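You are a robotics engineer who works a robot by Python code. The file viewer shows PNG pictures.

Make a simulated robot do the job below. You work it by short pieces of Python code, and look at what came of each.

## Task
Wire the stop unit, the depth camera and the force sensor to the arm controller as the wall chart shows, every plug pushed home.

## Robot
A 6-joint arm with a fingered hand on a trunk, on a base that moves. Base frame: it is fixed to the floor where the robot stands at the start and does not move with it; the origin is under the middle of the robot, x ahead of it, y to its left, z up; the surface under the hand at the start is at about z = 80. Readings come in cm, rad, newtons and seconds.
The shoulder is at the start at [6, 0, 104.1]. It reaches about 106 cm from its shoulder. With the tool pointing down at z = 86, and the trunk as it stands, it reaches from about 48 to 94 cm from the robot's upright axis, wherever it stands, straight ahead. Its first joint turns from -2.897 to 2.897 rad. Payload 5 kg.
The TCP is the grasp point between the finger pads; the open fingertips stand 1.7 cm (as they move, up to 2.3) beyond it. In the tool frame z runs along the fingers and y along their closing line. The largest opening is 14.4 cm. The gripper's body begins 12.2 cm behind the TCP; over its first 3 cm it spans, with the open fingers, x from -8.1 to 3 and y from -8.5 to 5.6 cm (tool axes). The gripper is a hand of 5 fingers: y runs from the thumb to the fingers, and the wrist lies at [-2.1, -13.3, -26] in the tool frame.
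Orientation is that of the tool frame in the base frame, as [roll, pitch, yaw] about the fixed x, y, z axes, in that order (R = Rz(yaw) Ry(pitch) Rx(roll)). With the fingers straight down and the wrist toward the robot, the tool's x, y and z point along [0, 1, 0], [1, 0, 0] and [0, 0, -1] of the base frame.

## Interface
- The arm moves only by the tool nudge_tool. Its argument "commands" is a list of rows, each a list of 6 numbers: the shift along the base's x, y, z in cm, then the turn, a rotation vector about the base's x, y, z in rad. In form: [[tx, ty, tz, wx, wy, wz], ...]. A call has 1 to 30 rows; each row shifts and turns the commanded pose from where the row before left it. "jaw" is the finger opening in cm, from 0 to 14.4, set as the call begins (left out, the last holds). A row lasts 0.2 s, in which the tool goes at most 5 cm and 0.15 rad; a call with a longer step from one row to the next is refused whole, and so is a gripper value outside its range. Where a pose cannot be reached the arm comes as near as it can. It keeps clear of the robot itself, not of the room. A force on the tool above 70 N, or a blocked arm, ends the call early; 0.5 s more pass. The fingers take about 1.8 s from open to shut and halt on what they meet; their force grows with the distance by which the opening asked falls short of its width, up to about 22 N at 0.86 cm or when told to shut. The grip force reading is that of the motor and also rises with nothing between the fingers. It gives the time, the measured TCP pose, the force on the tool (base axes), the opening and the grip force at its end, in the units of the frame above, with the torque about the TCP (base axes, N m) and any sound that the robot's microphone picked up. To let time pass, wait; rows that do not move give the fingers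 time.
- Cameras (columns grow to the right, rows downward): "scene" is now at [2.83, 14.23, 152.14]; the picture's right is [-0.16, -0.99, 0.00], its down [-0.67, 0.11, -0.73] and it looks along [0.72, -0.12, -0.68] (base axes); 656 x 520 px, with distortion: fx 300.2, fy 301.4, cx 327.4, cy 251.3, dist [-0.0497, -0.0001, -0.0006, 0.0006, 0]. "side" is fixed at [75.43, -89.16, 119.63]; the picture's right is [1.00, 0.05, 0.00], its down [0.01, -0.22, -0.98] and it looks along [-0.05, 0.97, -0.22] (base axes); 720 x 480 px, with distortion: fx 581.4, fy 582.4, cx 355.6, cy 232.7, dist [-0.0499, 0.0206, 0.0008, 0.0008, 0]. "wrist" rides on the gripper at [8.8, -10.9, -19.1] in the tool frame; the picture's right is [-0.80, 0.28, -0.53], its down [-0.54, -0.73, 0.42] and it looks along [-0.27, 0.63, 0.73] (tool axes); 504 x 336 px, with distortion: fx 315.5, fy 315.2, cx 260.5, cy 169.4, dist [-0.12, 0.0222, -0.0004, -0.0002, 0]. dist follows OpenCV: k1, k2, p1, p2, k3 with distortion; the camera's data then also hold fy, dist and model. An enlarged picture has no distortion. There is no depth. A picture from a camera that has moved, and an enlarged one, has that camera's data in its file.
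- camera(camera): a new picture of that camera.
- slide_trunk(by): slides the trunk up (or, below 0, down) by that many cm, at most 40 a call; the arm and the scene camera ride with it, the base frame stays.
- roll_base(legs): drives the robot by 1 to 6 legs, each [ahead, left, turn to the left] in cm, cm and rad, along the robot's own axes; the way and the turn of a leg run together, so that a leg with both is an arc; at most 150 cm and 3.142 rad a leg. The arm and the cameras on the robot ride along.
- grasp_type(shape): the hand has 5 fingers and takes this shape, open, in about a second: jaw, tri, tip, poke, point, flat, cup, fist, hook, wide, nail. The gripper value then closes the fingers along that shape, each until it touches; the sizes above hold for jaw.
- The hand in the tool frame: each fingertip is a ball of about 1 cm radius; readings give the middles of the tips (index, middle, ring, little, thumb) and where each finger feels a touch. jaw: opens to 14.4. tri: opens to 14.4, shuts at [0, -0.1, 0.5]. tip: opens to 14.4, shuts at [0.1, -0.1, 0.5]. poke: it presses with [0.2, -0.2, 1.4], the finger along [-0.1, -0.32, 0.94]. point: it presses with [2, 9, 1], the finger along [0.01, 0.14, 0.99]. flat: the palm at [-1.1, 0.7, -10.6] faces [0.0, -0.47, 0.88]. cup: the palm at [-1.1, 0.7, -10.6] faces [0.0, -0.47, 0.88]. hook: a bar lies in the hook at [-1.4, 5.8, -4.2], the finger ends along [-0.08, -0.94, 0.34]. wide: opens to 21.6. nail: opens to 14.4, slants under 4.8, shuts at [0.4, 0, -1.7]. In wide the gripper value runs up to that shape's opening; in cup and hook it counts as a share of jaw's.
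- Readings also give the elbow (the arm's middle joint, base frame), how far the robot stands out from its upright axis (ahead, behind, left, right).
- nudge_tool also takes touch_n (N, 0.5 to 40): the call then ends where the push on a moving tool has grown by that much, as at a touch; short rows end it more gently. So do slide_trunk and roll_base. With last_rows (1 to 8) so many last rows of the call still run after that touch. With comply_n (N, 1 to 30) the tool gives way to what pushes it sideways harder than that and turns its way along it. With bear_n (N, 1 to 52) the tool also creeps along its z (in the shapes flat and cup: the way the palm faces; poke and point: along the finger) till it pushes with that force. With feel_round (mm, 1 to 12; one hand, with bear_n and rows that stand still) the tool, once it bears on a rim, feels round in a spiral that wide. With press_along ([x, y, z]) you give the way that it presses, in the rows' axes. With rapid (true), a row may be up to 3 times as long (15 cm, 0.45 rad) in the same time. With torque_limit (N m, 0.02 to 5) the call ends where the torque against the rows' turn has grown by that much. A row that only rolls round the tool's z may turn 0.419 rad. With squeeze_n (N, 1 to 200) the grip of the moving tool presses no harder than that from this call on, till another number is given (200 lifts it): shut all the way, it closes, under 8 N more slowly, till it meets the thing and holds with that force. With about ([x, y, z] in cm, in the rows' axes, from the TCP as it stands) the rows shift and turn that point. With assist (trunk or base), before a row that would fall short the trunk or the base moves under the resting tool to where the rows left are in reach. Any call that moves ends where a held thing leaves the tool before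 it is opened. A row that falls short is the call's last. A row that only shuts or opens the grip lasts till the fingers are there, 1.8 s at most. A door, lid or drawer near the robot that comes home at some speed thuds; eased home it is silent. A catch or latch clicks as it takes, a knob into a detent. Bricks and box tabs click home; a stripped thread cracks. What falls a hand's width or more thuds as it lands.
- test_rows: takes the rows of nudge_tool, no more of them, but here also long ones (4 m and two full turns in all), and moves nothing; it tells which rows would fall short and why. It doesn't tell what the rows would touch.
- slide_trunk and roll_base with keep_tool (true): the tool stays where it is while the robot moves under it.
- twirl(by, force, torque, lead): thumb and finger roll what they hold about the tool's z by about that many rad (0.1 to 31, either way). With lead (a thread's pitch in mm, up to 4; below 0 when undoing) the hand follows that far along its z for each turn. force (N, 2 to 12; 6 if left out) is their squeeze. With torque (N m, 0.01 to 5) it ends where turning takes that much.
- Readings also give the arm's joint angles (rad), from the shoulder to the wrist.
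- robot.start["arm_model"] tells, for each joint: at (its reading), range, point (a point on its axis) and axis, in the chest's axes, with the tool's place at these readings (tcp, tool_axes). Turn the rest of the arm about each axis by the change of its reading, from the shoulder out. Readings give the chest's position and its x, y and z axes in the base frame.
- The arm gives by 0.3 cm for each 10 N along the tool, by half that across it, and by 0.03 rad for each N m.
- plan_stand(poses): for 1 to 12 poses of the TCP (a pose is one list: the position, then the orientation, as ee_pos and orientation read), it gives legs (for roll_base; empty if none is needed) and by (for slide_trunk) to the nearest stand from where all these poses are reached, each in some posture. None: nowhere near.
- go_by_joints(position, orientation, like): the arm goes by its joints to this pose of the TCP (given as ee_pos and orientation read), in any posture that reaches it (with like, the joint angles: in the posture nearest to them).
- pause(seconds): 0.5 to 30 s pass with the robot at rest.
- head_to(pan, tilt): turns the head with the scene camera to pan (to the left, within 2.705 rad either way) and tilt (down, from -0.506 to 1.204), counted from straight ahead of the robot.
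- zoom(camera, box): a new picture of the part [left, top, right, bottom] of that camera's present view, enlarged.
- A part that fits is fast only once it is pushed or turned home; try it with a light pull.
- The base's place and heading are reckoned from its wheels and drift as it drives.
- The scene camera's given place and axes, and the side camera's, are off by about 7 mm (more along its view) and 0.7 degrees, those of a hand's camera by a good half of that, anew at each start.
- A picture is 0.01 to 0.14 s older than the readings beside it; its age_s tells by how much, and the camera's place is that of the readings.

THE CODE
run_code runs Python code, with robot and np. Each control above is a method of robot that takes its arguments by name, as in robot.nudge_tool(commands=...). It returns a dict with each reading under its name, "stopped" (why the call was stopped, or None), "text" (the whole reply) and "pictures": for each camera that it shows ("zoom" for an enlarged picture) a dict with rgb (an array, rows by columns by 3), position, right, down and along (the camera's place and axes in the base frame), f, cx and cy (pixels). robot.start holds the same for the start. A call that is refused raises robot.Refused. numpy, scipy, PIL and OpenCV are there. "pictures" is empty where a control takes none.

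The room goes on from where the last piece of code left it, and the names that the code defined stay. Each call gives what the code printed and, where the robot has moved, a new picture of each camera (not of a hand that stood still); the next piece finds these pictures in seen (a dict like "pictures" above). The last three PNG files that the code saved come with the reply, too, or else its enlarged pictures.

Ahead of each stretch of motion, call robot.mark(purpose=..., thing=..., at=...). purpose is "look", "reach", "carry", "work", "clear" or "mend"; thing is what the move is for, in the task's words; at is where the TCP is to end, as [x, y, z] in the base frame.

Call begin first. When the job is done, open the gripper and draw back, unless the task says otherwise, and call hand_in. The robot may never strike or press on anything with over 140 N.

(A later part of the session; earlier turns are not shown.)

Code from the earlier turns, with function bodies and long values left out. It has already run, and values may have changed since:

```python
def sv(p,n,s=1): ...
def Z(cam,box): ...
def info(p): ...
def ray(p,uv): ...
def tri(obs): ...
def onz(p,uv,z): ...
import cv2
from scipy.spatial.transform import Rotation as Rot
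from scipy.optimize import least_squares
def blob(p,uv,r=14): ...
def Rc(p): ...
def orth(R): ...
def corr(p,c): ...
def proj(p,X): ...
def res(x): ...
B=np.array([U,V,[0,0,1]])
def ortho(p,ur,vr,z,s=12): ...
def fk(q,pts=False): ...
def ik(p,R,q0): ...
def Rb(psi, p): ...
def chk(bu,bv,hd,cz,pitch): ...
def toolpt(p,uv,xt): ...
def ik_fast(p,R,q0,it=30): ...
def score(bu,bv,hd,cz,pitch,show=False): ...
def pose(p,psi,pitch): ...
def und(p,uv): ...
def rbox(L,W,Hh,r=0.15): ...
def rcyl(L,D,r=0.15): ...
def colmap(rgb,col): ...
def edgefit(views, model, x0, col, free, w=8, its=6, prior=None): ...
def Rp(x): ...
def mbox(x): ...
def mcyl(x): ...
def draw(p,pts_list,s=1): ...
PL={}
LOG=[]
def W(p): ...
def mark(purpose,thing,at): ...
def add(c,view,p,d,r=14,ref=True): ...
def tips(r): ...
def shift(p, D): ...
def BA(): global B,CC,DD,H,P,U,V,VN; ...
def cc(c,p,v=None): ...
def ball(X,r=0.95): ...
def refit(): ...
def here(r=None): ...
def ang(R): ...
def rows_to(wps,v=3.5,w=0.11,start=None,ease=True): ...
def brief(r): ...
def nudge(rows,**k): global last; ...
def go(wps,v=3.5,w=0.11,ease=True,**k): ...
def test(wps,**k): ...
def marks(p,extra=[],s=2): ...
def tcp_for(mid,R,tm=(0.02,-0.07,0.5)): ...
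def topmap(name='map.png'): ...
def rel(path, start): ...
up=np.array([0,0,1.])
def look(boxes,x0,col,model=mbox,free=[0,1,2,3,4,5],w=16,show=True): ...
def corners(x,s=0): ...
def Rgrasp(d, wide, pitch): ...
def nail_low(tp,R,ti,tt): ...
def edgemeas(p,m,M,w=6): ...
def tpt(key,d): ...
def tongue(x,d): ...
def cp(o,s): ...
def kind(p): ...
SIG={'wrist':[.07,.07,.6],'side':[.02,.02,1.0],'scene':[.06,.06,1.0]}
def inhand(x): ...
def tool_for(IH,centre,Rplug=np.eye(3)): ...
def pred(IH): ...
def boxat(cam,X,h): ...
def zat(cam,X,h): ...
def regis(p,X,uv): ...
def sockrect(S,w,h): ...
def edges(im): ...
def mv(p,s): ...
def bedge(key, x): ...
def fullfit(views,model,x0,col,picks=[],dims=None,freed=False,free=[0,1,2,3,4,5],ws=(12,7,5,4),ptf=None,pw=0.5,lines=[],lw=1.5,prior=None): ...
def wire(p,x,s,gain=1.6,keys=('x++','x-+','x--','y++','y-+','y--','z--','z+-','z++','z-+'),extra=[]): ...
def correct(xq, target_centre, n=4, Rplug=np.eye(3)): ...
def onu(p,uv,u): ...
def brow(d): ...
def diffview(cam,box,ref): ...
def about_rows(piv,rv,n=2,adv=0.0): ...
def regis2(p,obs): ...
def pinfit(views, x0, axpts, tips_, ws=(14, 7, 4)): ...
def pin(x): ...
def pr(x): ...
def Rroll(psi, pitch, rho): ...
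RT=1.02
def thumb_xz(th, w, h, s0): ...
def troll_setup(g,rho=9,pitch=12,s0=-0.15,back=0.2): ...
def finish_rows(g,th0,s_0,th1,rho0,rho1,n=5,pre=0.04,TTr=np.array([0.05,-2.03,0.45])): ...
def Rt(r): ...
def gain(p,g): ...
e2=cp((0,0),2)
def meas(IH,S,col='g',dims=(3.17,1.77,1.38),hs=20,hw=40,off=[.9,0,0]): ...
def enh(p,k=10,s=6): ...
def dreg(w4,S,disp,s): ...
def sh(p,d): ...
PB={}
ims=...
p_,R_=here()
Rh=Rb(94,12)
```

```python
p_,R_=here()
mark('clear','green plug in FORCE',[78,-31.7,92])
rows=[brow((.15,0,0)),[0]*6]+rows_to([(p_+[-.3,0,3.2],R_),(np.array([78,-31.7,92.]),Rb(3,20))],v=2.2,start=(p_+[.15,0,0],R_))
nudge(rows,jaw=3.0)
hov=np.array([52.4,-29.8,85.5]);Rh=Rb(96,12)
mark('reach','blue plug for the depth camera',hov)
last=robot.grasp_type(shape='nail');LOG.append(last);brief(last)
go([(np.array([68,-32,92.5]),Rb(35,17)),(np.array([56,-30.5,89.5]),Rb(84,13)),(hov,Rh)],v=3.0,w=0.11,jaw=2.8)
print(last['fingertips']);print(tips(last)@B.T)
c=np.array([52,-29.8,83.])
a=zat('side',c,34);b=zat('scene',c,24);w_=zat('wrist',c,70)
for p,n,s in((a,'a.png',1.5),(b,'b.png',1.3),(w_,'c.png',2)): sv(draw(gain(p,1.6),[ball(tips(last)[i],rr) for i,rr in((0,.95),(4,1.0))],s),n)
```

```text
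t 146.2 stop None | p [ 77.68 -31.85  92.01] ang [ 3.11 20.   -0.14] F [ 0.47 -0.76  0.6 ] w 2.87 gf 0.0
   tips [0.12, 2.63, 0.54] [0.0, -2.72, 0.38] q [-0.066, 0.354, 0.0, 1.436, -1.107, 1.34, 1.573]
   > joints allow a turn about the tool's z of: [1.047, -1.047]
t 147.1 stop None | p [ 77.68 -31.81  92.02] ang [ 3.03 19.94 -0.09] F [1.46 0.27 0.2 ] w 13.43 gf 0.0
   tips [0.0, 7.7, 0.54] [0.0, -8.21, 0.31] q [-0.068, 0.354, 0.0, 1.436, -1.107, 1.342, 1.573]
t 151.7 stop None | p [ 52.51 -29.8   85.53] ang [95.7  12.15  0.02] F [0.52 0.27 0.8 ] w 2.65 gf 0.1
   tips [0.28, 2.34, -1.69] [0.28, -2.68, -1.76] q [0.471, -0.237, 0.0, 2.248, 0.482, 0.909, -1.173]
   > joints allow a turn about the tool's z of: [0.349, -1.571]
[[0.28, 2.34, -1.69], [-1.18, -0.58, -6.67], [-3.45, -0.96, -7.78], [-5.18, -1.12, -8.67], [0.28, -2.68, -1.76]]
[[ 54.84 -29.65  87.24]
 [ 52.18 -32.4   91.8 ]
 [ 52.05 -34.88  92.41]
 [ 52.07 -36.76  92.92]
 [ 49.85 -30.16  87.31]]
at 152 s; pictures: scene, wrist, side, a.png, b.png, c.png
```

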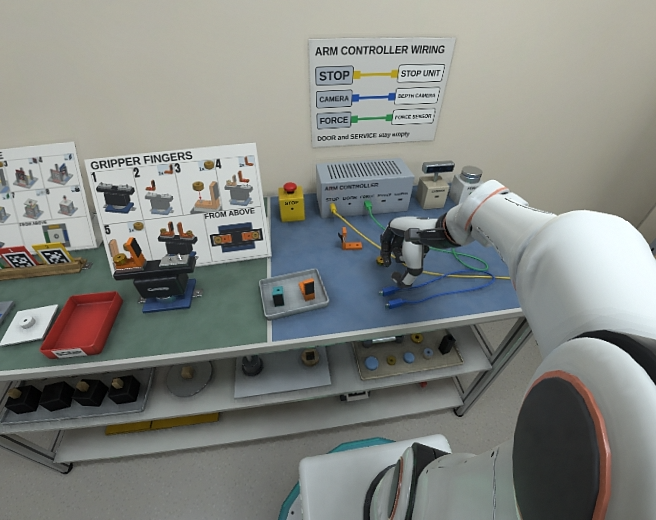

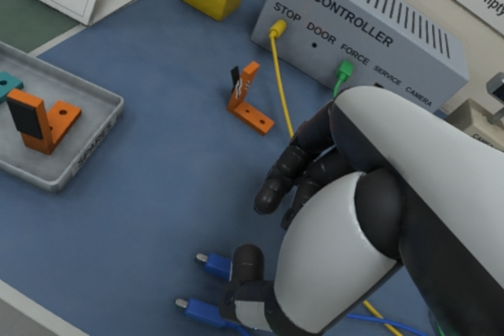

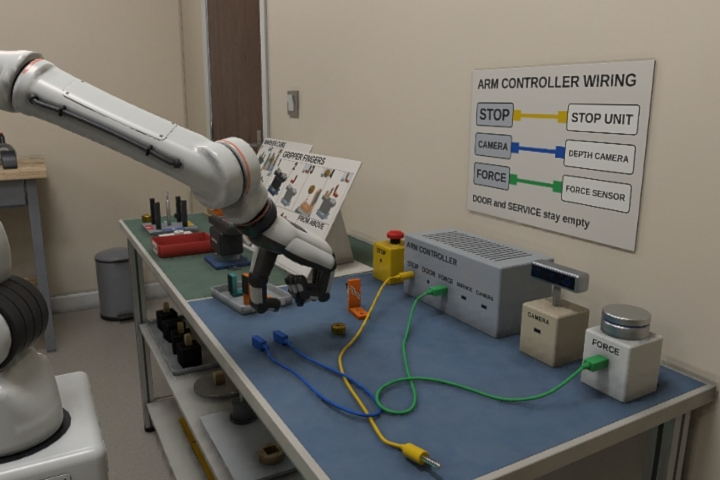

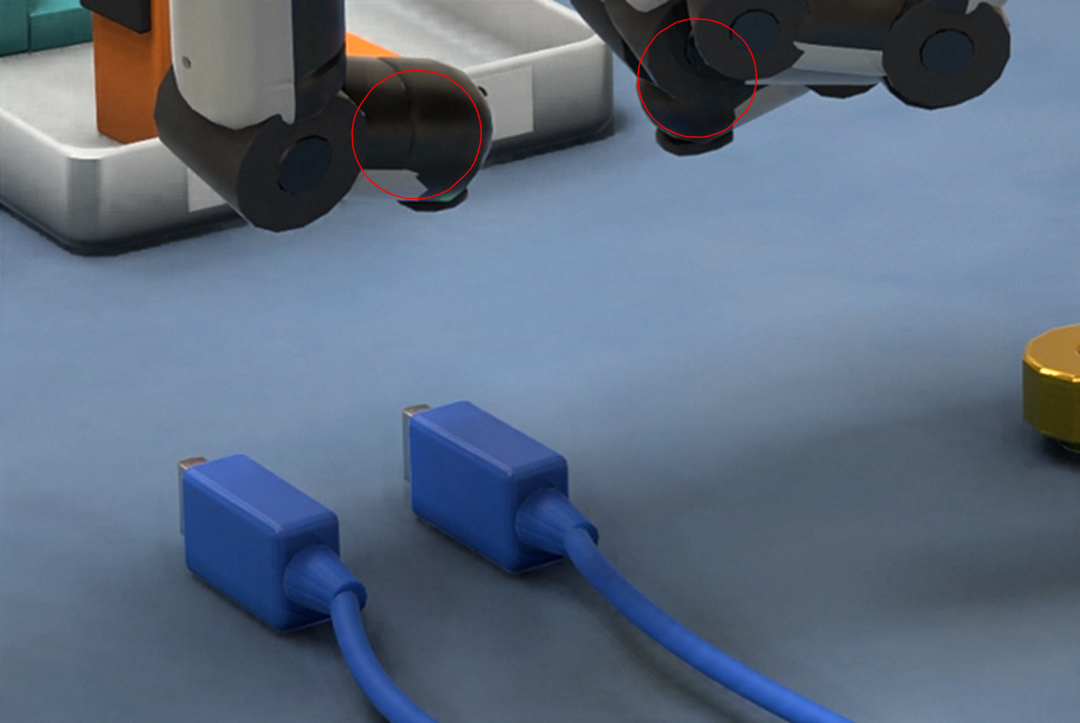

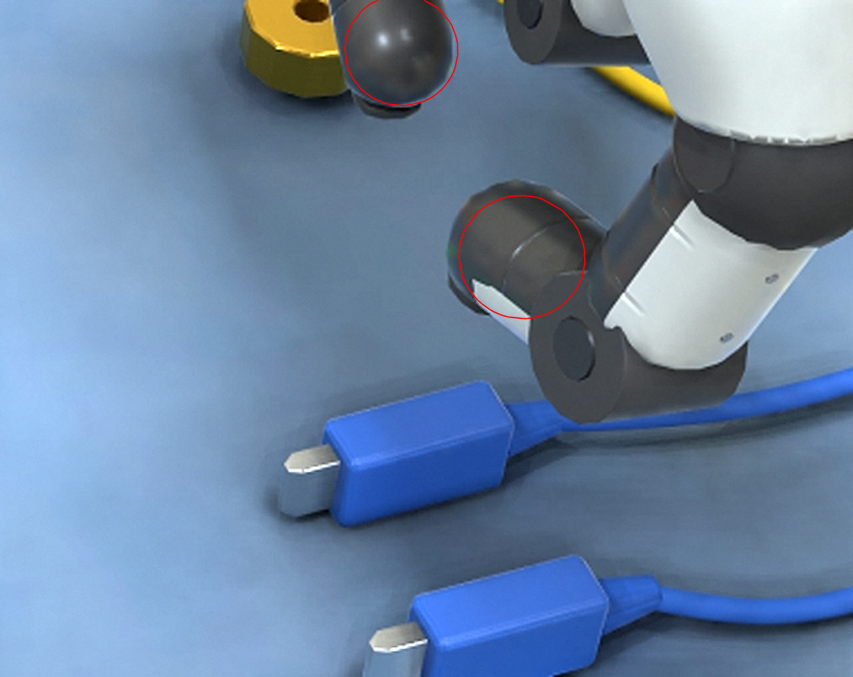

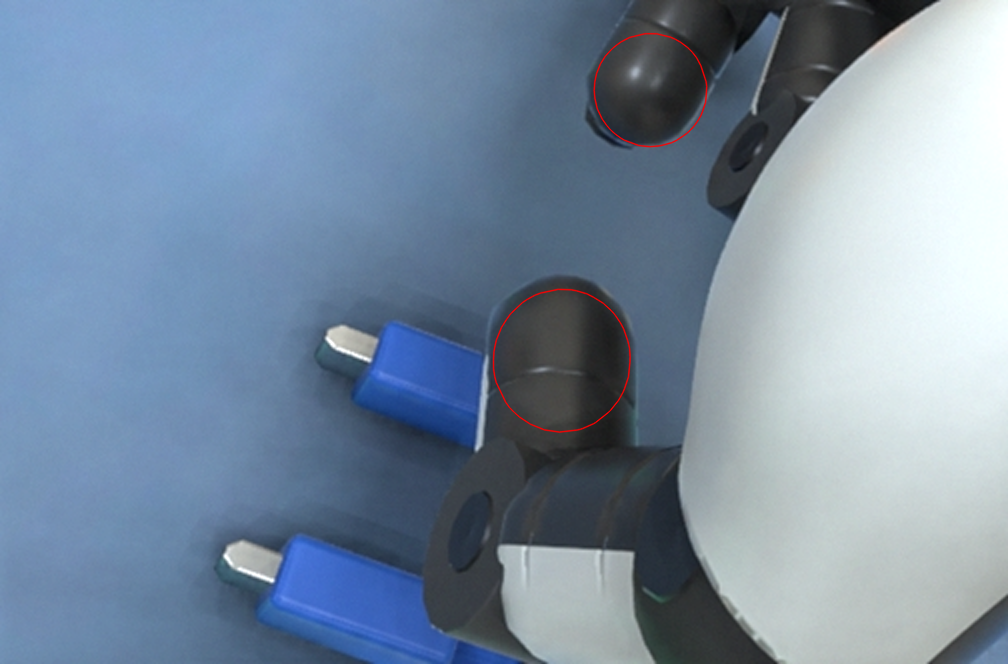

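```python
p_,R_=here()
e15=cp((0,0),1.5);e13=cp((0,0),1.3)
def tri2(obs):
    X=least_squares(lambda X:np.concatenate([proj(p,W(X))-uv for p,uv in obs]),[50,-30,87]);return X.x,np.round(X.fun,1)
for nm,obs in dict(kl=[(b,e13(573,347)),(w_,e2(470,530)),(a,e15(218,95))],kr=[(a,e15(303,163)),(b,e13(712,362))],ball=[(a,e15(424,126)),(b,e13(514,246)),(w_,e2(560,349))],idx=[(b,e13(395,46)),(w_,e2(647,91))]).items():
    X,r=tri2(obs);print(nm,X,r,'tool',R_.T@(X-p_))
a2=zat('side',np.array([52,-30,87.5]),24);sv(gain(a2,2.5),'a.png',1.7)
for k in ('B1','B2'):
    g=PB[k];V3=[zat('side',g[:3],16),zat('scene',g[:3],12),zat('wrist',g[:3],30)]
    xf,VV,_=fullfit(V3,mbox,g,'b',free=[0,1,5],ws=(12,7,5,4));PB[k]=xf
```

```text
kl [ 46.81 -29.83  88.43] [-0.2  4.3  1.9 -1.   1.5 -2.8] tool [ 1.13 -5.67 -2.72]
kr [ 47.05 -32.27  87.82] [-7.3  7.5 -0.8 -9.5] tool [-1.39 -5.67 -2.64]
ball [ 50.   -30.08  87.39] [-0.7  0.   0.1  0.9  1.1 -1.5] tool [ 0.36 -2.52 -1.82]
idx [ 54.78 -29.54  87.36] [ 1.4  1.3 -0.4 -2.8] tool [ 0.41  2.29 -1.79]
fit [ 51.1  -29.61  80.98  -0.8    0.03  99.41   3.14   1.18   1.75] sd [0.03 0.05 0.13] 
 shift [-0.01 -0.   -0.71  0.01 -0.01  0.09  0.04 -0.03  0.03] n [154, 104, 115] med 0.21 
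fit [ 47.14 -30.    80.98   0.2    0.05  98.56   3.13   1.16   1.75] sd [0.03 0.06 0.11] 
 shift [-0.    0.01  0.56  0.03 -0.01  0.56 -0.05 -0.05  0.31] n [165, 134, 132] med 0.21
at 152 s; pictures: a.png
```

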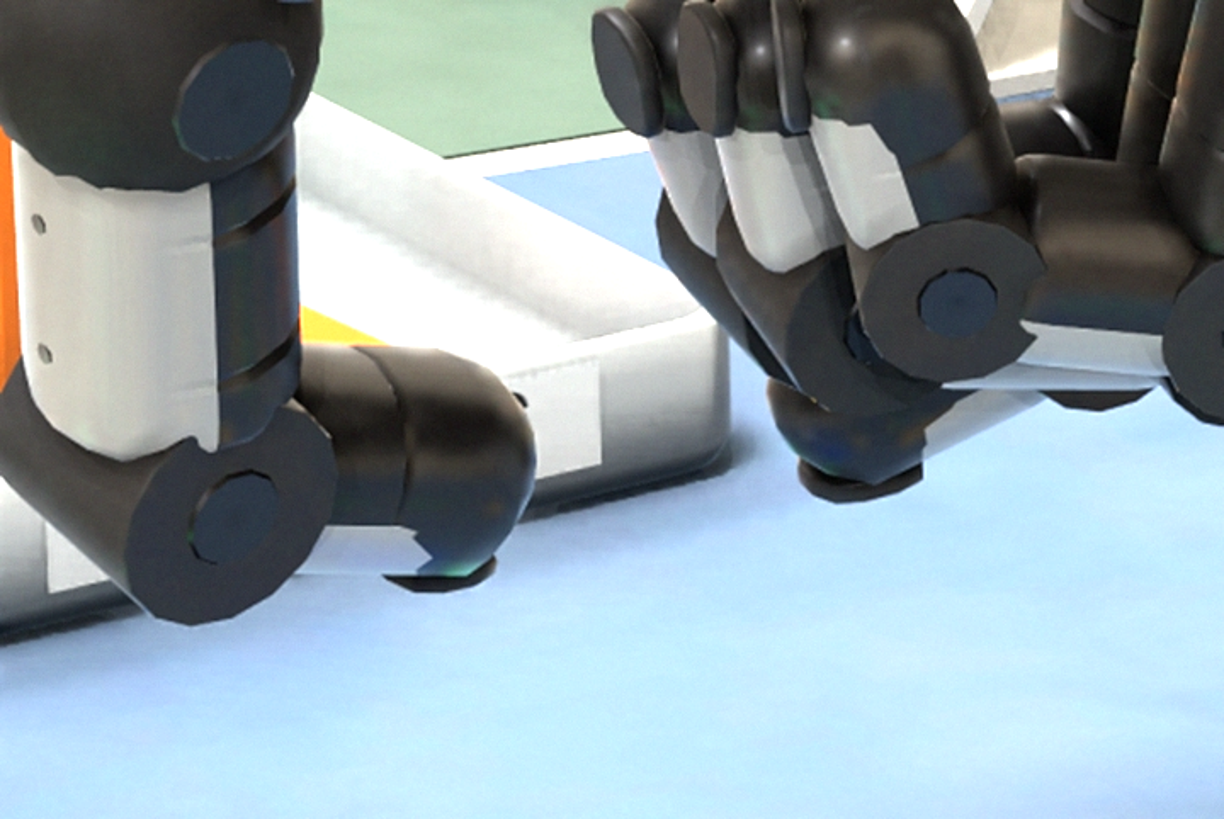

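```python
g=PB['B1'];psi=g[5];Rh=Rb(psi,8);d=Rb(psi,0)[:,0];ee=Rb(psi,0)[:,1];print(ee)
TT=np.array([0.05,-2.55,0.40])
def thumb_at(x,h,back=0.2): return np.r_[g[:2],80.07]-back*d+ee*x+up*h-Rh@TT
path=[(-1.45,2.33),(-0.89,2.58),(-0.27,2.68),(0.31,2.6),(0.70,2.5),(1.1,2.47)]
mark('work','tip the blue plug for the depth camera flat',thumb_at(*path[-1]))
last=robot.grasp_type(shape='tip');LOG.append(last);brief(last)
go([(thumb_at(-1.8,2.9),Rh)],v=0.35,w=0.02,jaw=2.9)
print(last['fingertips'],tips(last)@B.T)
c=np.array([51.5,-29.8,81.8])
a=zat('side',c,26);w_=zat('wrist',c,60)
for p,n,s in((a,'a.png',1.5),(w_,'c.png',2)): sv(draw(gain(p,1.6),[ball(tips(last)[i],rr) for i,rr in((0,.95),(4,1.0))]+[mbox(g)],s),n)
```

```text
[ 0.99  0.16 -0.  ]
t 152.6 stop None | p [ 52.51 -29.79  85.51] ang [95.7  12.15  0.02] F [ 0.95  0.58 -0.7 ] w 13.03 gf 0.1
   tips [0.0, 7.92, 0.43] [0.09, -7.95, 0.34] q [0.471, -0.237, 0.0, 2.248, 0.482, 0.909, -1.173]
t 155.0 stop None | p [ 51.79 -29.66  83.27] ang [99.53  7.85  0.15] F [ 0.3   0.29 -0.4 ] w 2.56 gf 0.0
   tips [-0.09, 2.24, 0.63] [-0.03, -2.55, 0.45] q [0.45, -0.239, 0.0, 2.295, 0.503, 0.843, -1.253]
   > joints allow a turn about the tool's z of: [0.175, -1.571]
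[[-0.09, 2.24, 0.63], [-1.18, -0.51, -6.69], [-3.45, -0.98, -7.89], [-5.2, -1.26, -8.8], [-0.03, -2.55, 0.45]] [[ 54.   -29.29  82.64]
 [ 51.62 -31.8   89.73]
 [ 51.55 -34.26  90.61]
 [ 51.58 -36.14  91.27]
 [ 49.27 -30.05  82.81]]
at 155 s; pictures: scene, wrist, side, a.png, c.png
```

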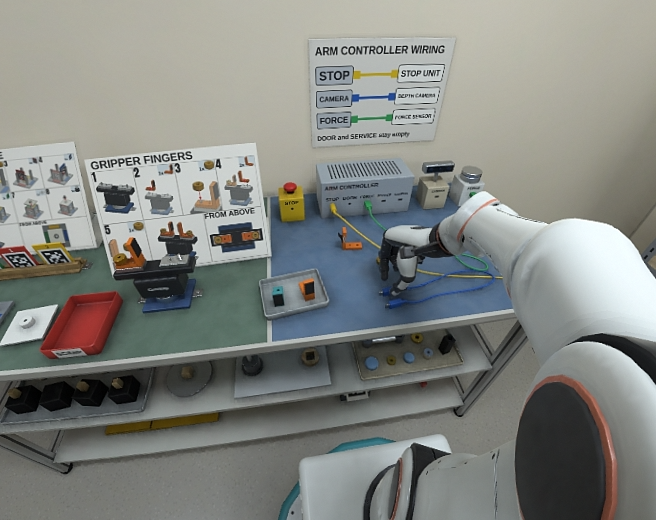

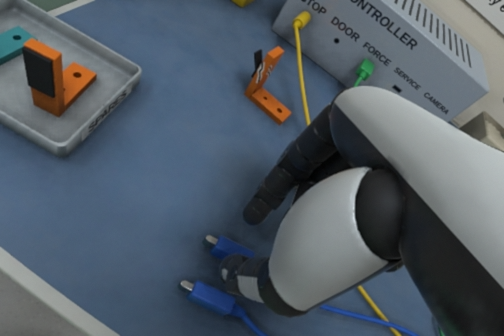

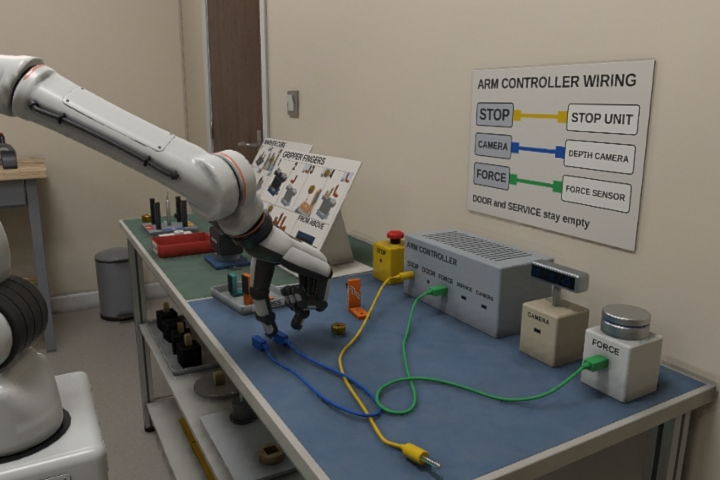

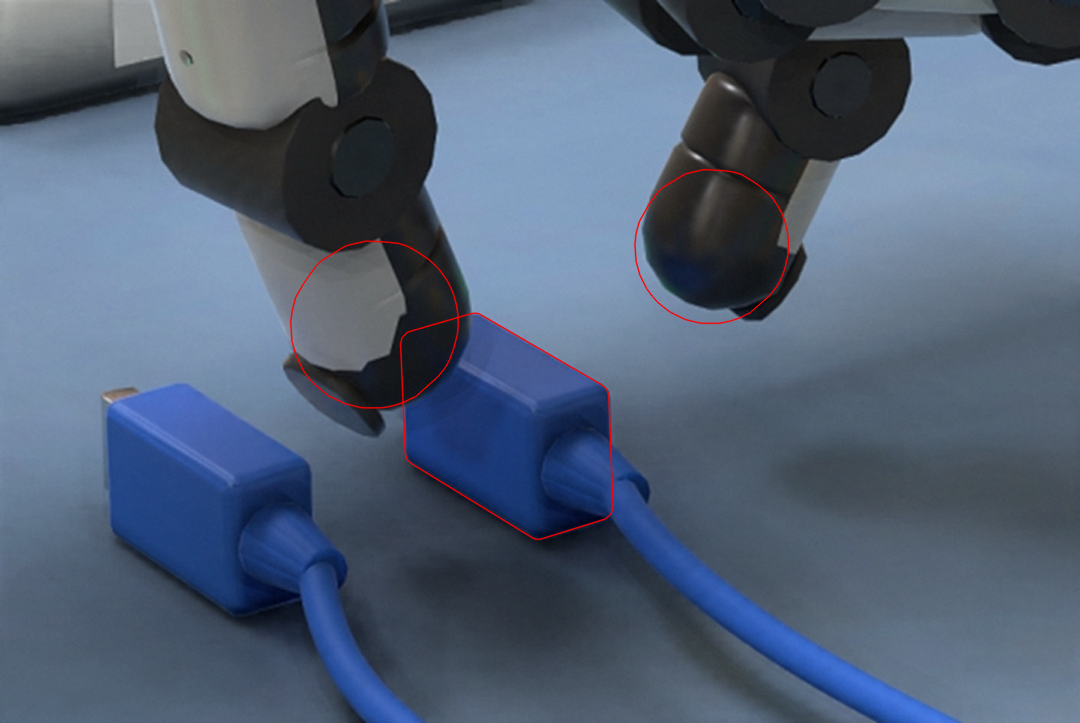

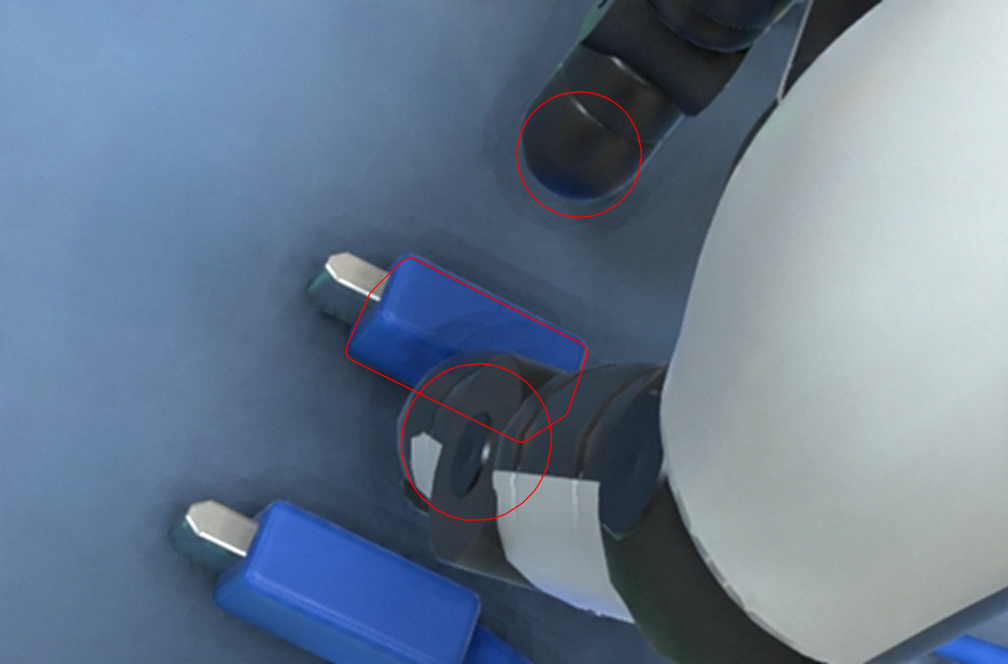

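```python
st=thumb_at(-1.8,2.9)
pts=[(-1.68,2.5),(-1.45,2.36),(-1.17,2.46),(-0.89,2.57),(-0.58,2.64),(-0.27,2.67),(0.03,2.65),(0.33,2.6),(0.65,2.52),(0.95,2.47),(1.1,2.46),(0.9,2.6),(0.3,2.75),(-0.4,2.75),(-0.85,2.6)]
nudge(rel([thumb_at(*q) for q in pts],st),touch_n=8)
c=np.array([52.2,-29.6,81.2])
a=zat('side',c,24);b=zat('scene',c,16);w_=zat('wrist',c,50)
for p,n,s in((a,'a.png',1.5),(b,'b.png',1.2),(w_,'c.png',2)): sv(gain(p,1.6),n,s)
```

```text
t 158.5 stop None | p [ 52.9  -29.39  82.95] ang [99.48  7.96  0.03] F [ 0.49 -0.54  0.5 ] w 2.57 gf 0.1
   tips [-0.09, 2.24, 0.63] [-0.03, -2.55, 0.45] q [0.431, -0.211, 0.0, 2.279, 0.51, 0.822, -1.239]
   > joints allow a turn about the tool's z of: [0.175, -1.571]
at 159 s; pictures: scene, wrist, side, a.png, b.png, c.png
```

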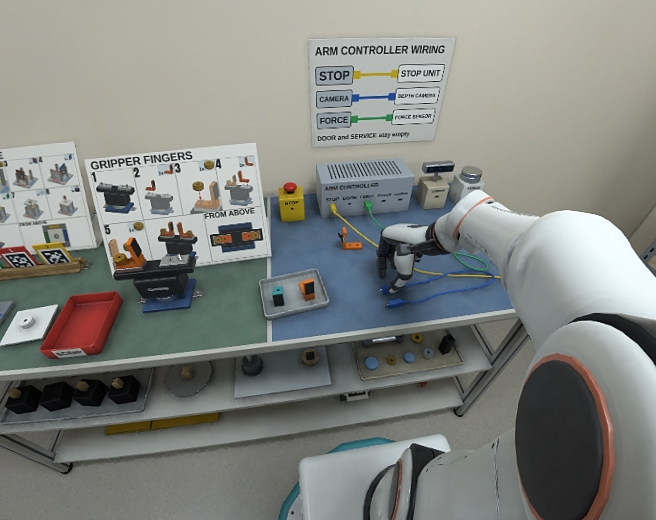

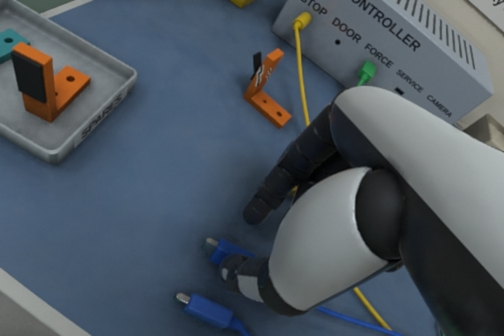

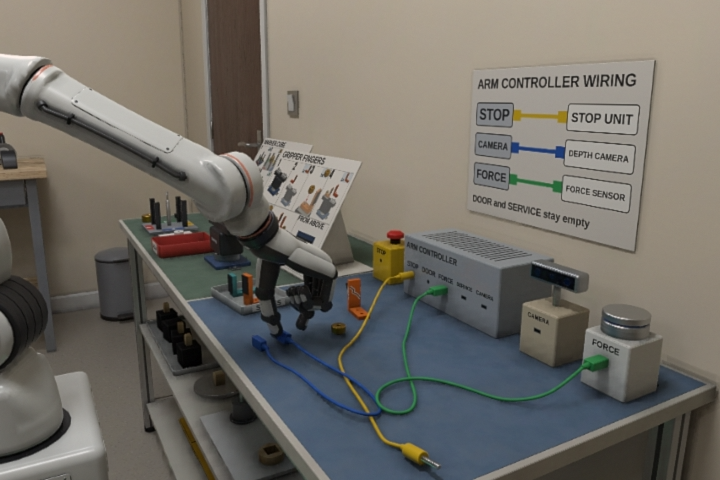

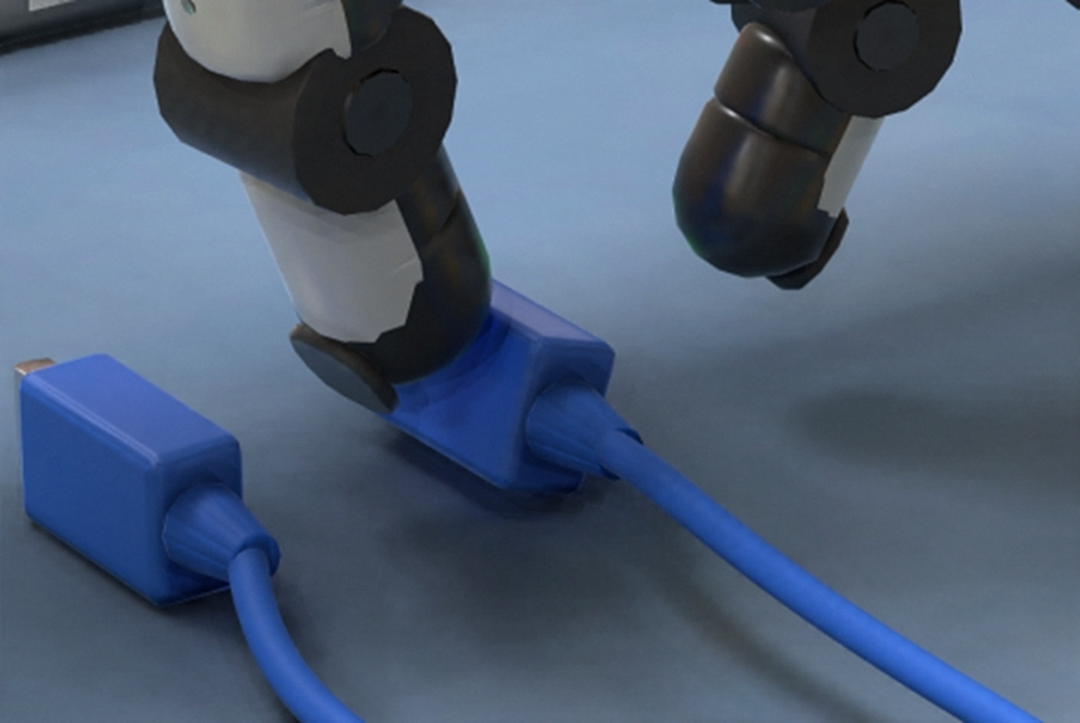

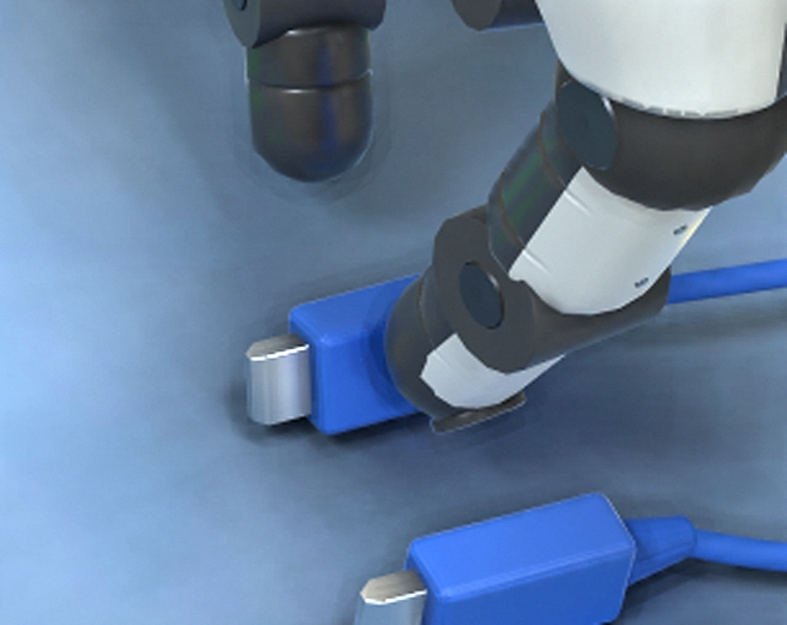

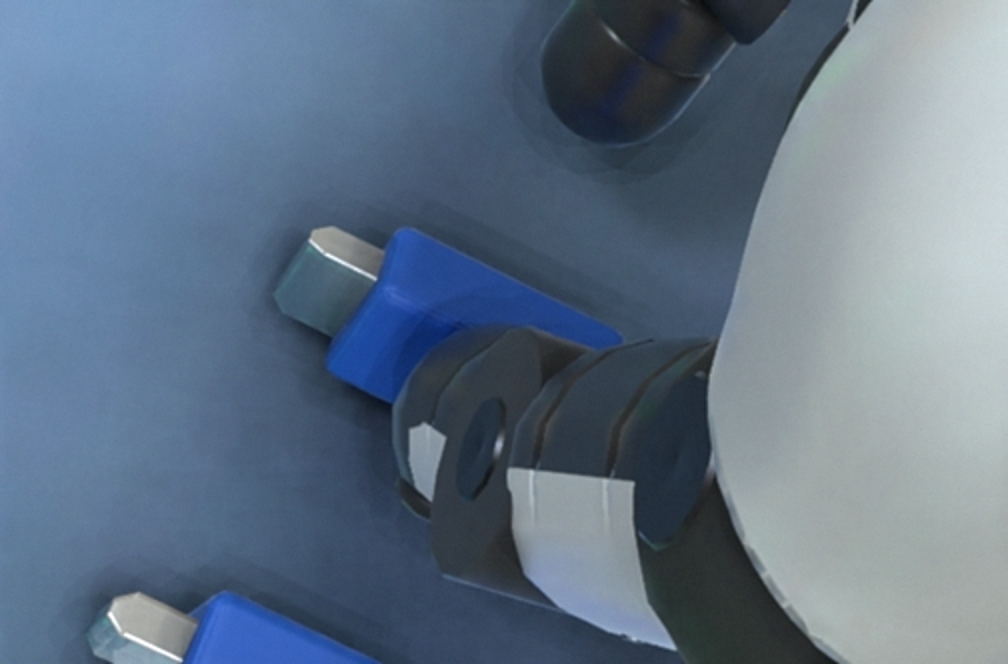

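```python
TI=np.array([0.08,1.96,0.55]);TTh=np.array([0.03,-2.03,0.40])
def idx_at(x,h,rho,back=0.35,pitch=8,gg=None):
    gg=g if gg is None else gg
    R=Rroll(gg[5],pitch,rho);F=Rb(gg[5],0)
    return np.r_[gg[:2],80.07]-back*F[:,0]+F[:,1]*x+up*h-R@TI,R
pS,RS=idx_at(0.92,3.15,4)
st=thumb_at(-0.85,2.6)
mark('mend','tip the blue plug for the depth camera flat',pS)
rows=rows_to([(thumb_at(-2.1,2.95),Rh),(pS+ee*0.8+[0,0,.1],Rroll(psi,8,3)),(pS,RS)],v=0.7,w=0.03,start=(st,Rh))
nudge(rows,jaw=1.9)
cmd=(pS,RS)
print(last['fingertips'],tips(last)@B.T)
c=np.array([50.5,-29.8,81.8])
a=zat('side',c,26);b=zat('scene',c,18);w_=zat('wrist',c,60)
xf,VV,_=fullfit([a,b,w_],mbox,g,'b',free=[0,1,5],ws=(15,9,5,4))
for p,n,s in zip(VV,('a.png','b.png','c.png'),(1.5,1.2,2)): sv(draw(gain(p,1.6),[ball(tips(last)[i],rr) for i,rr in((0,.92),(4,1.08))]+[mbox(xf)],s),n)
```

```text
t 160.5 stop None | p [ 50.23 -30.2   83.82] ang [99.46  7.98 -3.89] F [-0.08  0.05  0.8 ] w 1.97 gf 0.1
   tips [0.09, 1.83, 0.51] [0.03, -2.16, 0.39] q [0.454, -0.251, 0.0, 2.271, 0.37, 0.92, -1.173]
   > joints allow a turn about the tool's z of: [4.363, -1.571]
[[0.09, 1.83, 0.51], [-1.25, -0.59, -6.71], [-3.45, -0.98, -7.89], [-5.16, -1.07, -8.82], [0.03, -2.16, 0.39]] [[ 51.97 -29.75  83.2 ]
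 [ 50.44 -32.37  90.32]
 [ 50.49 -34.73  91.2 ]
 [ 50.75 -36.54  91.89]
 [ 48.06 -30.48  83.59]]
fit [ 51.23 -29.59  80.98  -0.8    0.03 100.06   3.14   1.18   1.75] sd [0.03 0.05 0.21] 
 shift [-0.    0.   -0.34  0.03 -0.02  0.09 -0.   -0.12  0.05] n [95, 94, 41] med 0.22
at 160 s; pictures: scene, wrist, side, a.png, b.png, c.png
```

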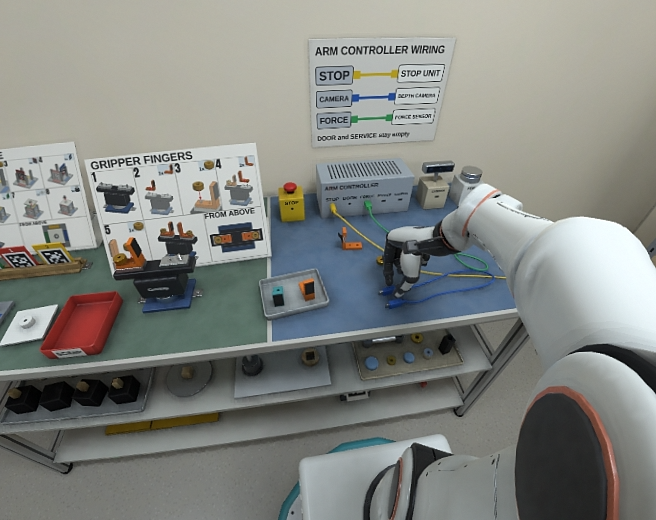

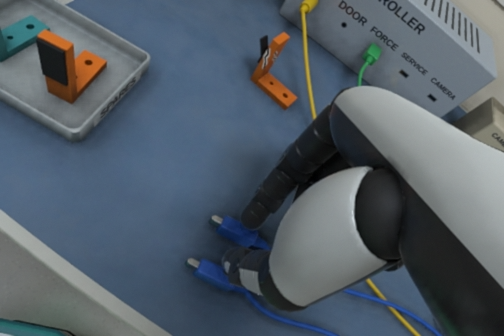

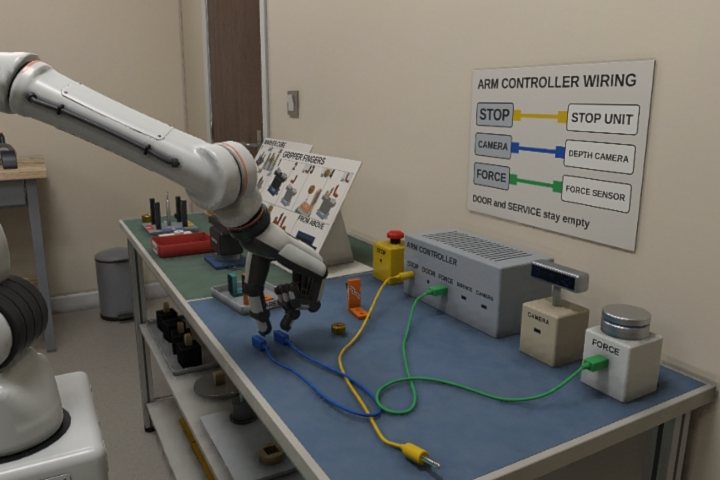

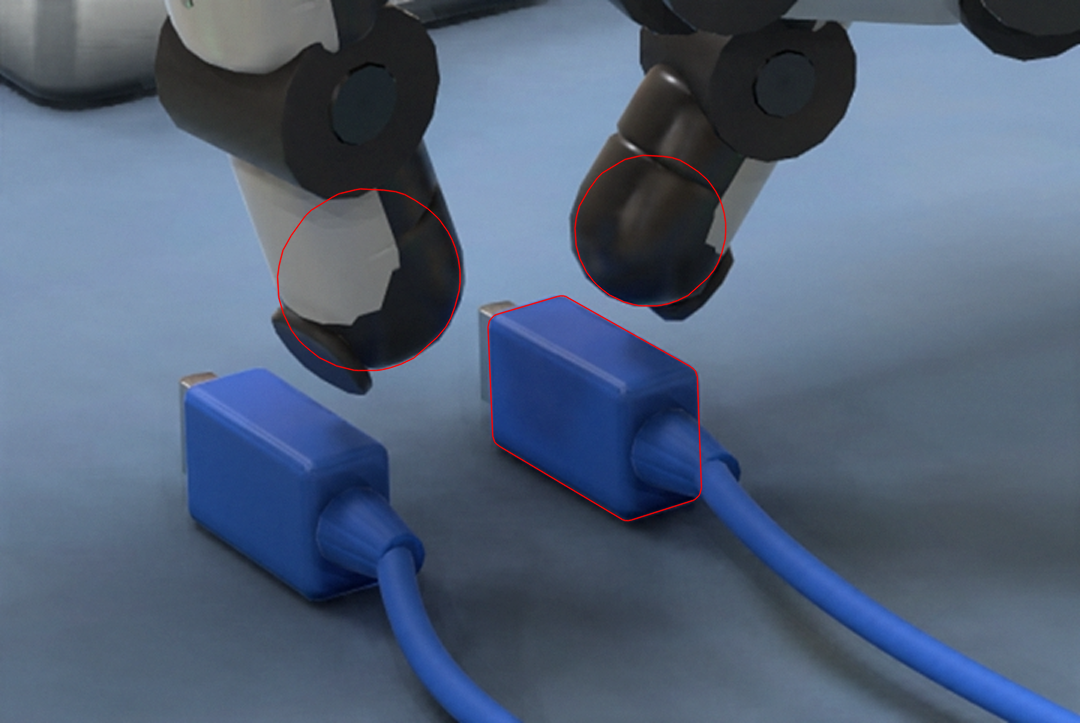

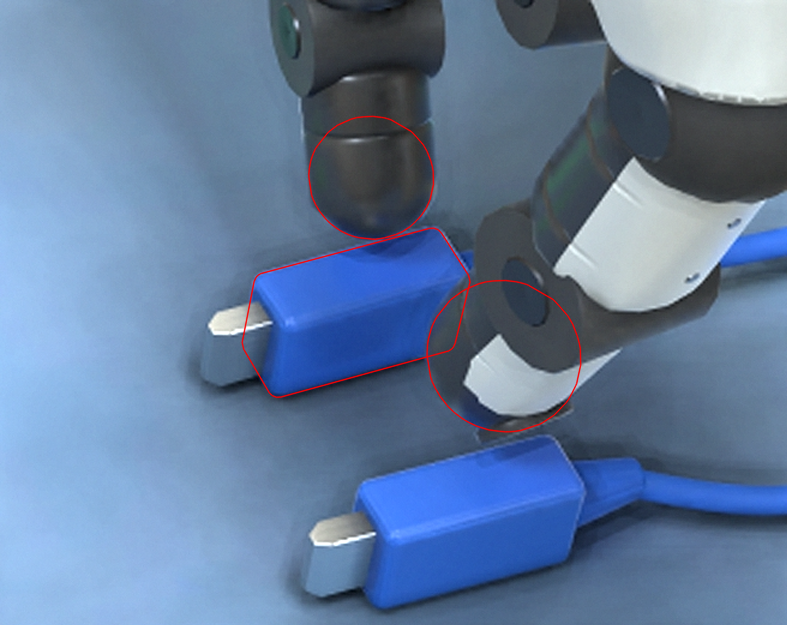

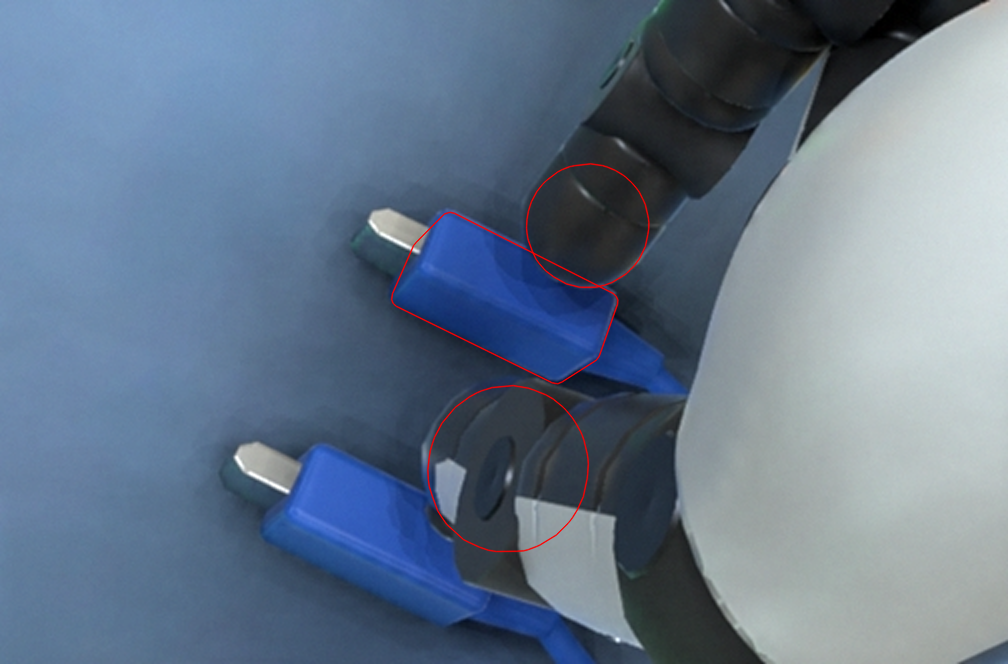

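```python
g=xf.copy();ee=Rb(g[5],0)[:,1];dd=Rb(g[5],0)[:,0]
def xh(X): return np.round([(X-g[:3])@ee,X[2]-80.07,(X-g[:3])@dd],2)
mark('work','roll the blue plug for the depth camera flat',idx_at(2.9,1.3,0)[0])
rows=[brow(ee*0.2+[0,0,-.12]),brow((0,0,-.15))]+[brow((0,0,-.08))]*6
nudge(rows,touch_n=2.5)
T=tips(last)@B.T;print('index',xh(T[0]),'thumb',xh(T[4]))
a=zat('side',c+[.7,0,0],22)
sv(draw(gain(a,1.6),[ball(tips(last)[i],rr) for i,rr in((0,.92),(4,1.08))]+[mbox(g)],1.5),'a.png')
```

```text
t 162.4 stop stopped in row 7: the force on the tool changed by as much as was asked; the commanded pose now lies on the row's line, as far along as the tool got | p [ 50.52 -30.2   83.21] ang [99.46  7.98 -3.89] F [-0.34  0.21  2.  ] w 1.77 gf 0.0
   tips [0.06, 1.86, 0.55] [0.03, -2.16, 0.39] q [0.449, -0.239, 0.0, 2.272, 0.38, 0.902, -1.175]
   > touch: [[0.05, 1.65, 1.4], -, -, -, [0.35, -2.52, 1.68]]
   > joints allow a turn about the tool's z of: [0.349, -1.571]
   > stopped in row 7: the force on the tool changed by as much as was asked; the commanded pose now lies on the row's line, as far along as the tool got
index [ 1.02  2.48 -0.36] thumb [-2.98  2.91 -0.37]
at 162 s; pictures: scene, wrist, side, a.png
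```

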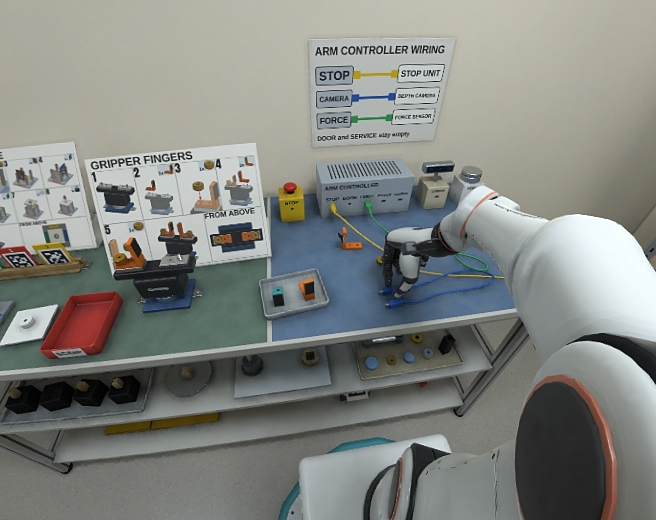

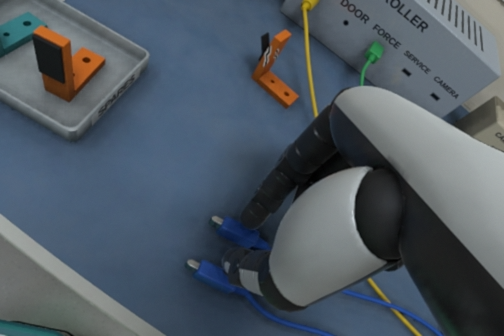

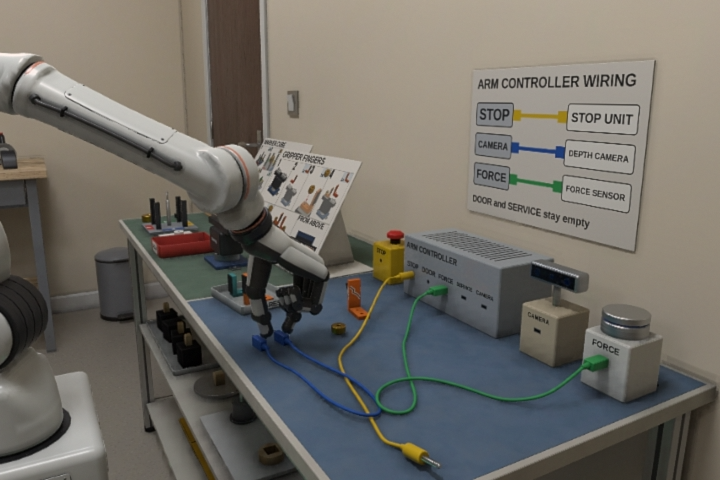

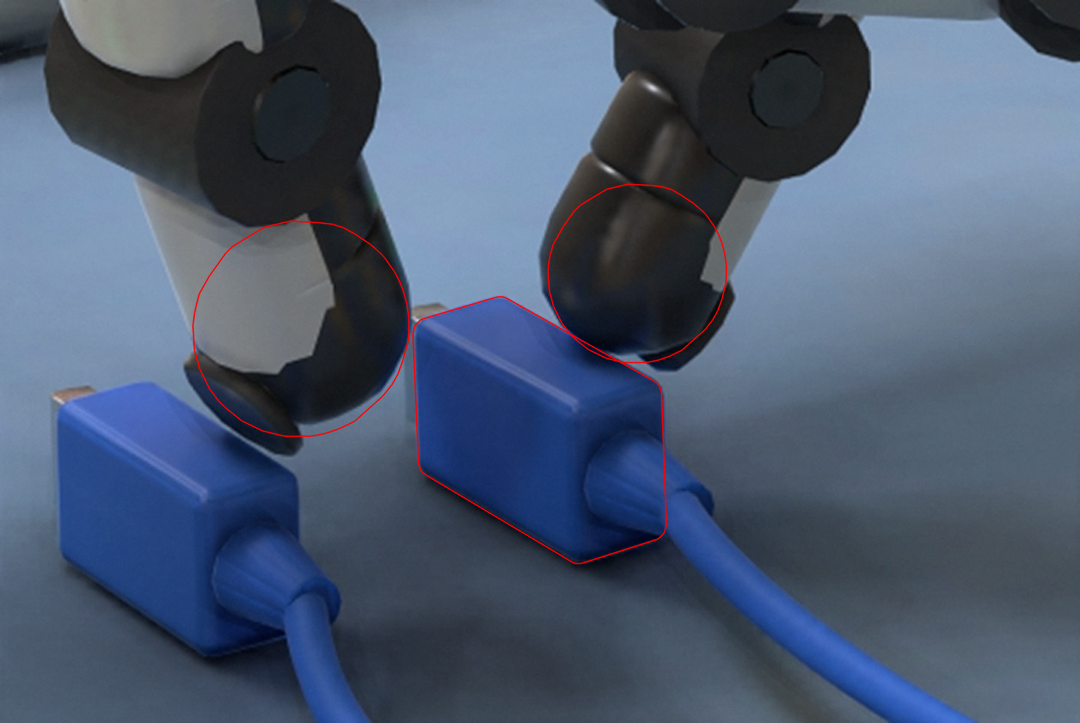

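```python
RI=0.88;Hh=1.77
def ball_xh(th,rho,a0=18,rho0=4,R=RI,H=Hh):
    a_=np.radians(a0+rho-rho0);t=np.radians(th);E=np.array([0.59+H*np.sin(t),H*np.cos(t)])
    if t<=a_: return E+R*np.array([np.sin(a_),np.cos(a_)])
    s=R*(t-a_);return E+s*np.array([-np.cos(t),np.sin(t)])+R*np.array([np.sin(t),np.cos(t)])
def prow(seq):
    return [np.r_[(b_[0]-a_[0])@B,Rot.from_matrix(b_[1]@a_[1].T).as_rotvec()@B].tolist() for a_,b_ in zip(seq,seq[1:])]
sched=[(0,4),(1,5.5),(4,6),(9,5.5),(15,4.5),(21,3),(27,1.3),(33,-.5),(39,-2.3),(45,-4.2),(51,-6),(56,-7.5),(59,-8.4)]
seq=[idx_at(*ball_xh(t,r),r) for t,r in sched]
for (t,r),(p,R) in zip(sched,seq): print(t,r,xh(p+R@TI),xh(p+R@TTh))
nudge(prow(seq),bear_n=3,press_along=[0,0,-1])
T=tips(last)@B.T;print('index',xh(T[0]),'thumb',xh(T[4]))
c=np.array([52.4,-29.6,81.3])
a=zat('side',c,22);b=zat('scene',c,16);w_=zat('wrist',c,50)
for p,n,s in((a,'a.png',1.5),(b,'b.png',1.2),(w_,'c.png',2)): sv(draw(gain(p,1.6),[ball(tips(last)[i],rr) for i,rr in((0,.92),(4,1.08))],s),n)
```

```text
0 4 [ 0.86  2.61 -0.35] [-3.11  3.03 -0.42]
1 5.5 [ 0.91  2.6  -0.35] [-3.04  3.12 -0.42]
4 6 [ 1.01  2.59 -0.35] [-2.94  3.15 -0.42]
9 5.5 [ 1.16  2.58 -0.35] [-2.8   3.1  -0.42]
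15 4.5 [ 1.33  2.54 -0.35] [-2.64  3.   -0.42]
21 3 [ 1.48  2.5  -0.35] [-2.49  2.85 -0.42]
27 1.3 [ 1.63  2.44 -0.35] [-2.35  2.67 -0.42]
33 -0.5 [ 1.78  2.39 -0.35] [-2.21  2.49 -0.42]
39 -2.3 [ 1.93  2.32 -0.35] [-2.06  2.3  -0.42]
45 -4.2 [ 2.08  2.26 -0.35] [-1.91  2.11 -0.42]
51 -6 [ 2.23  2.18 -0.35] [-1.75  1.9  -0.42]
56 -7.5 [ 2.36  2.11 -0.35] [-1.61  1.73 -0.42]
59 -8.4 [ 2.44  2.07 -0.35] [-1.53  1.63 -0.42]
t 165.4 stop None | p [ 51.61 -29.93  82.2 ] ang [99.37  7.92  7.87] F [-6.04 -0.24  9.4 ] w 1.82 gf 0.1
   tips [0.16, 2.01, 0.66] [-0.01, -2.31, 0.55] q [0.52, -0.274, 0.0, 2.412, 0.801, 0.787, -1.562]
   > touch: [-, -, -, -, [-0.82, -2.65, 1.78]]
   > joints allow a turn about the tool's z of: [0.175, -1.396]
index [ 2.39  1.78 -0.18] thumb [-1.9   1.27 -0.31]
at 165 s; pictures: scene, wrist, side, a.png, b.png, c.png
```

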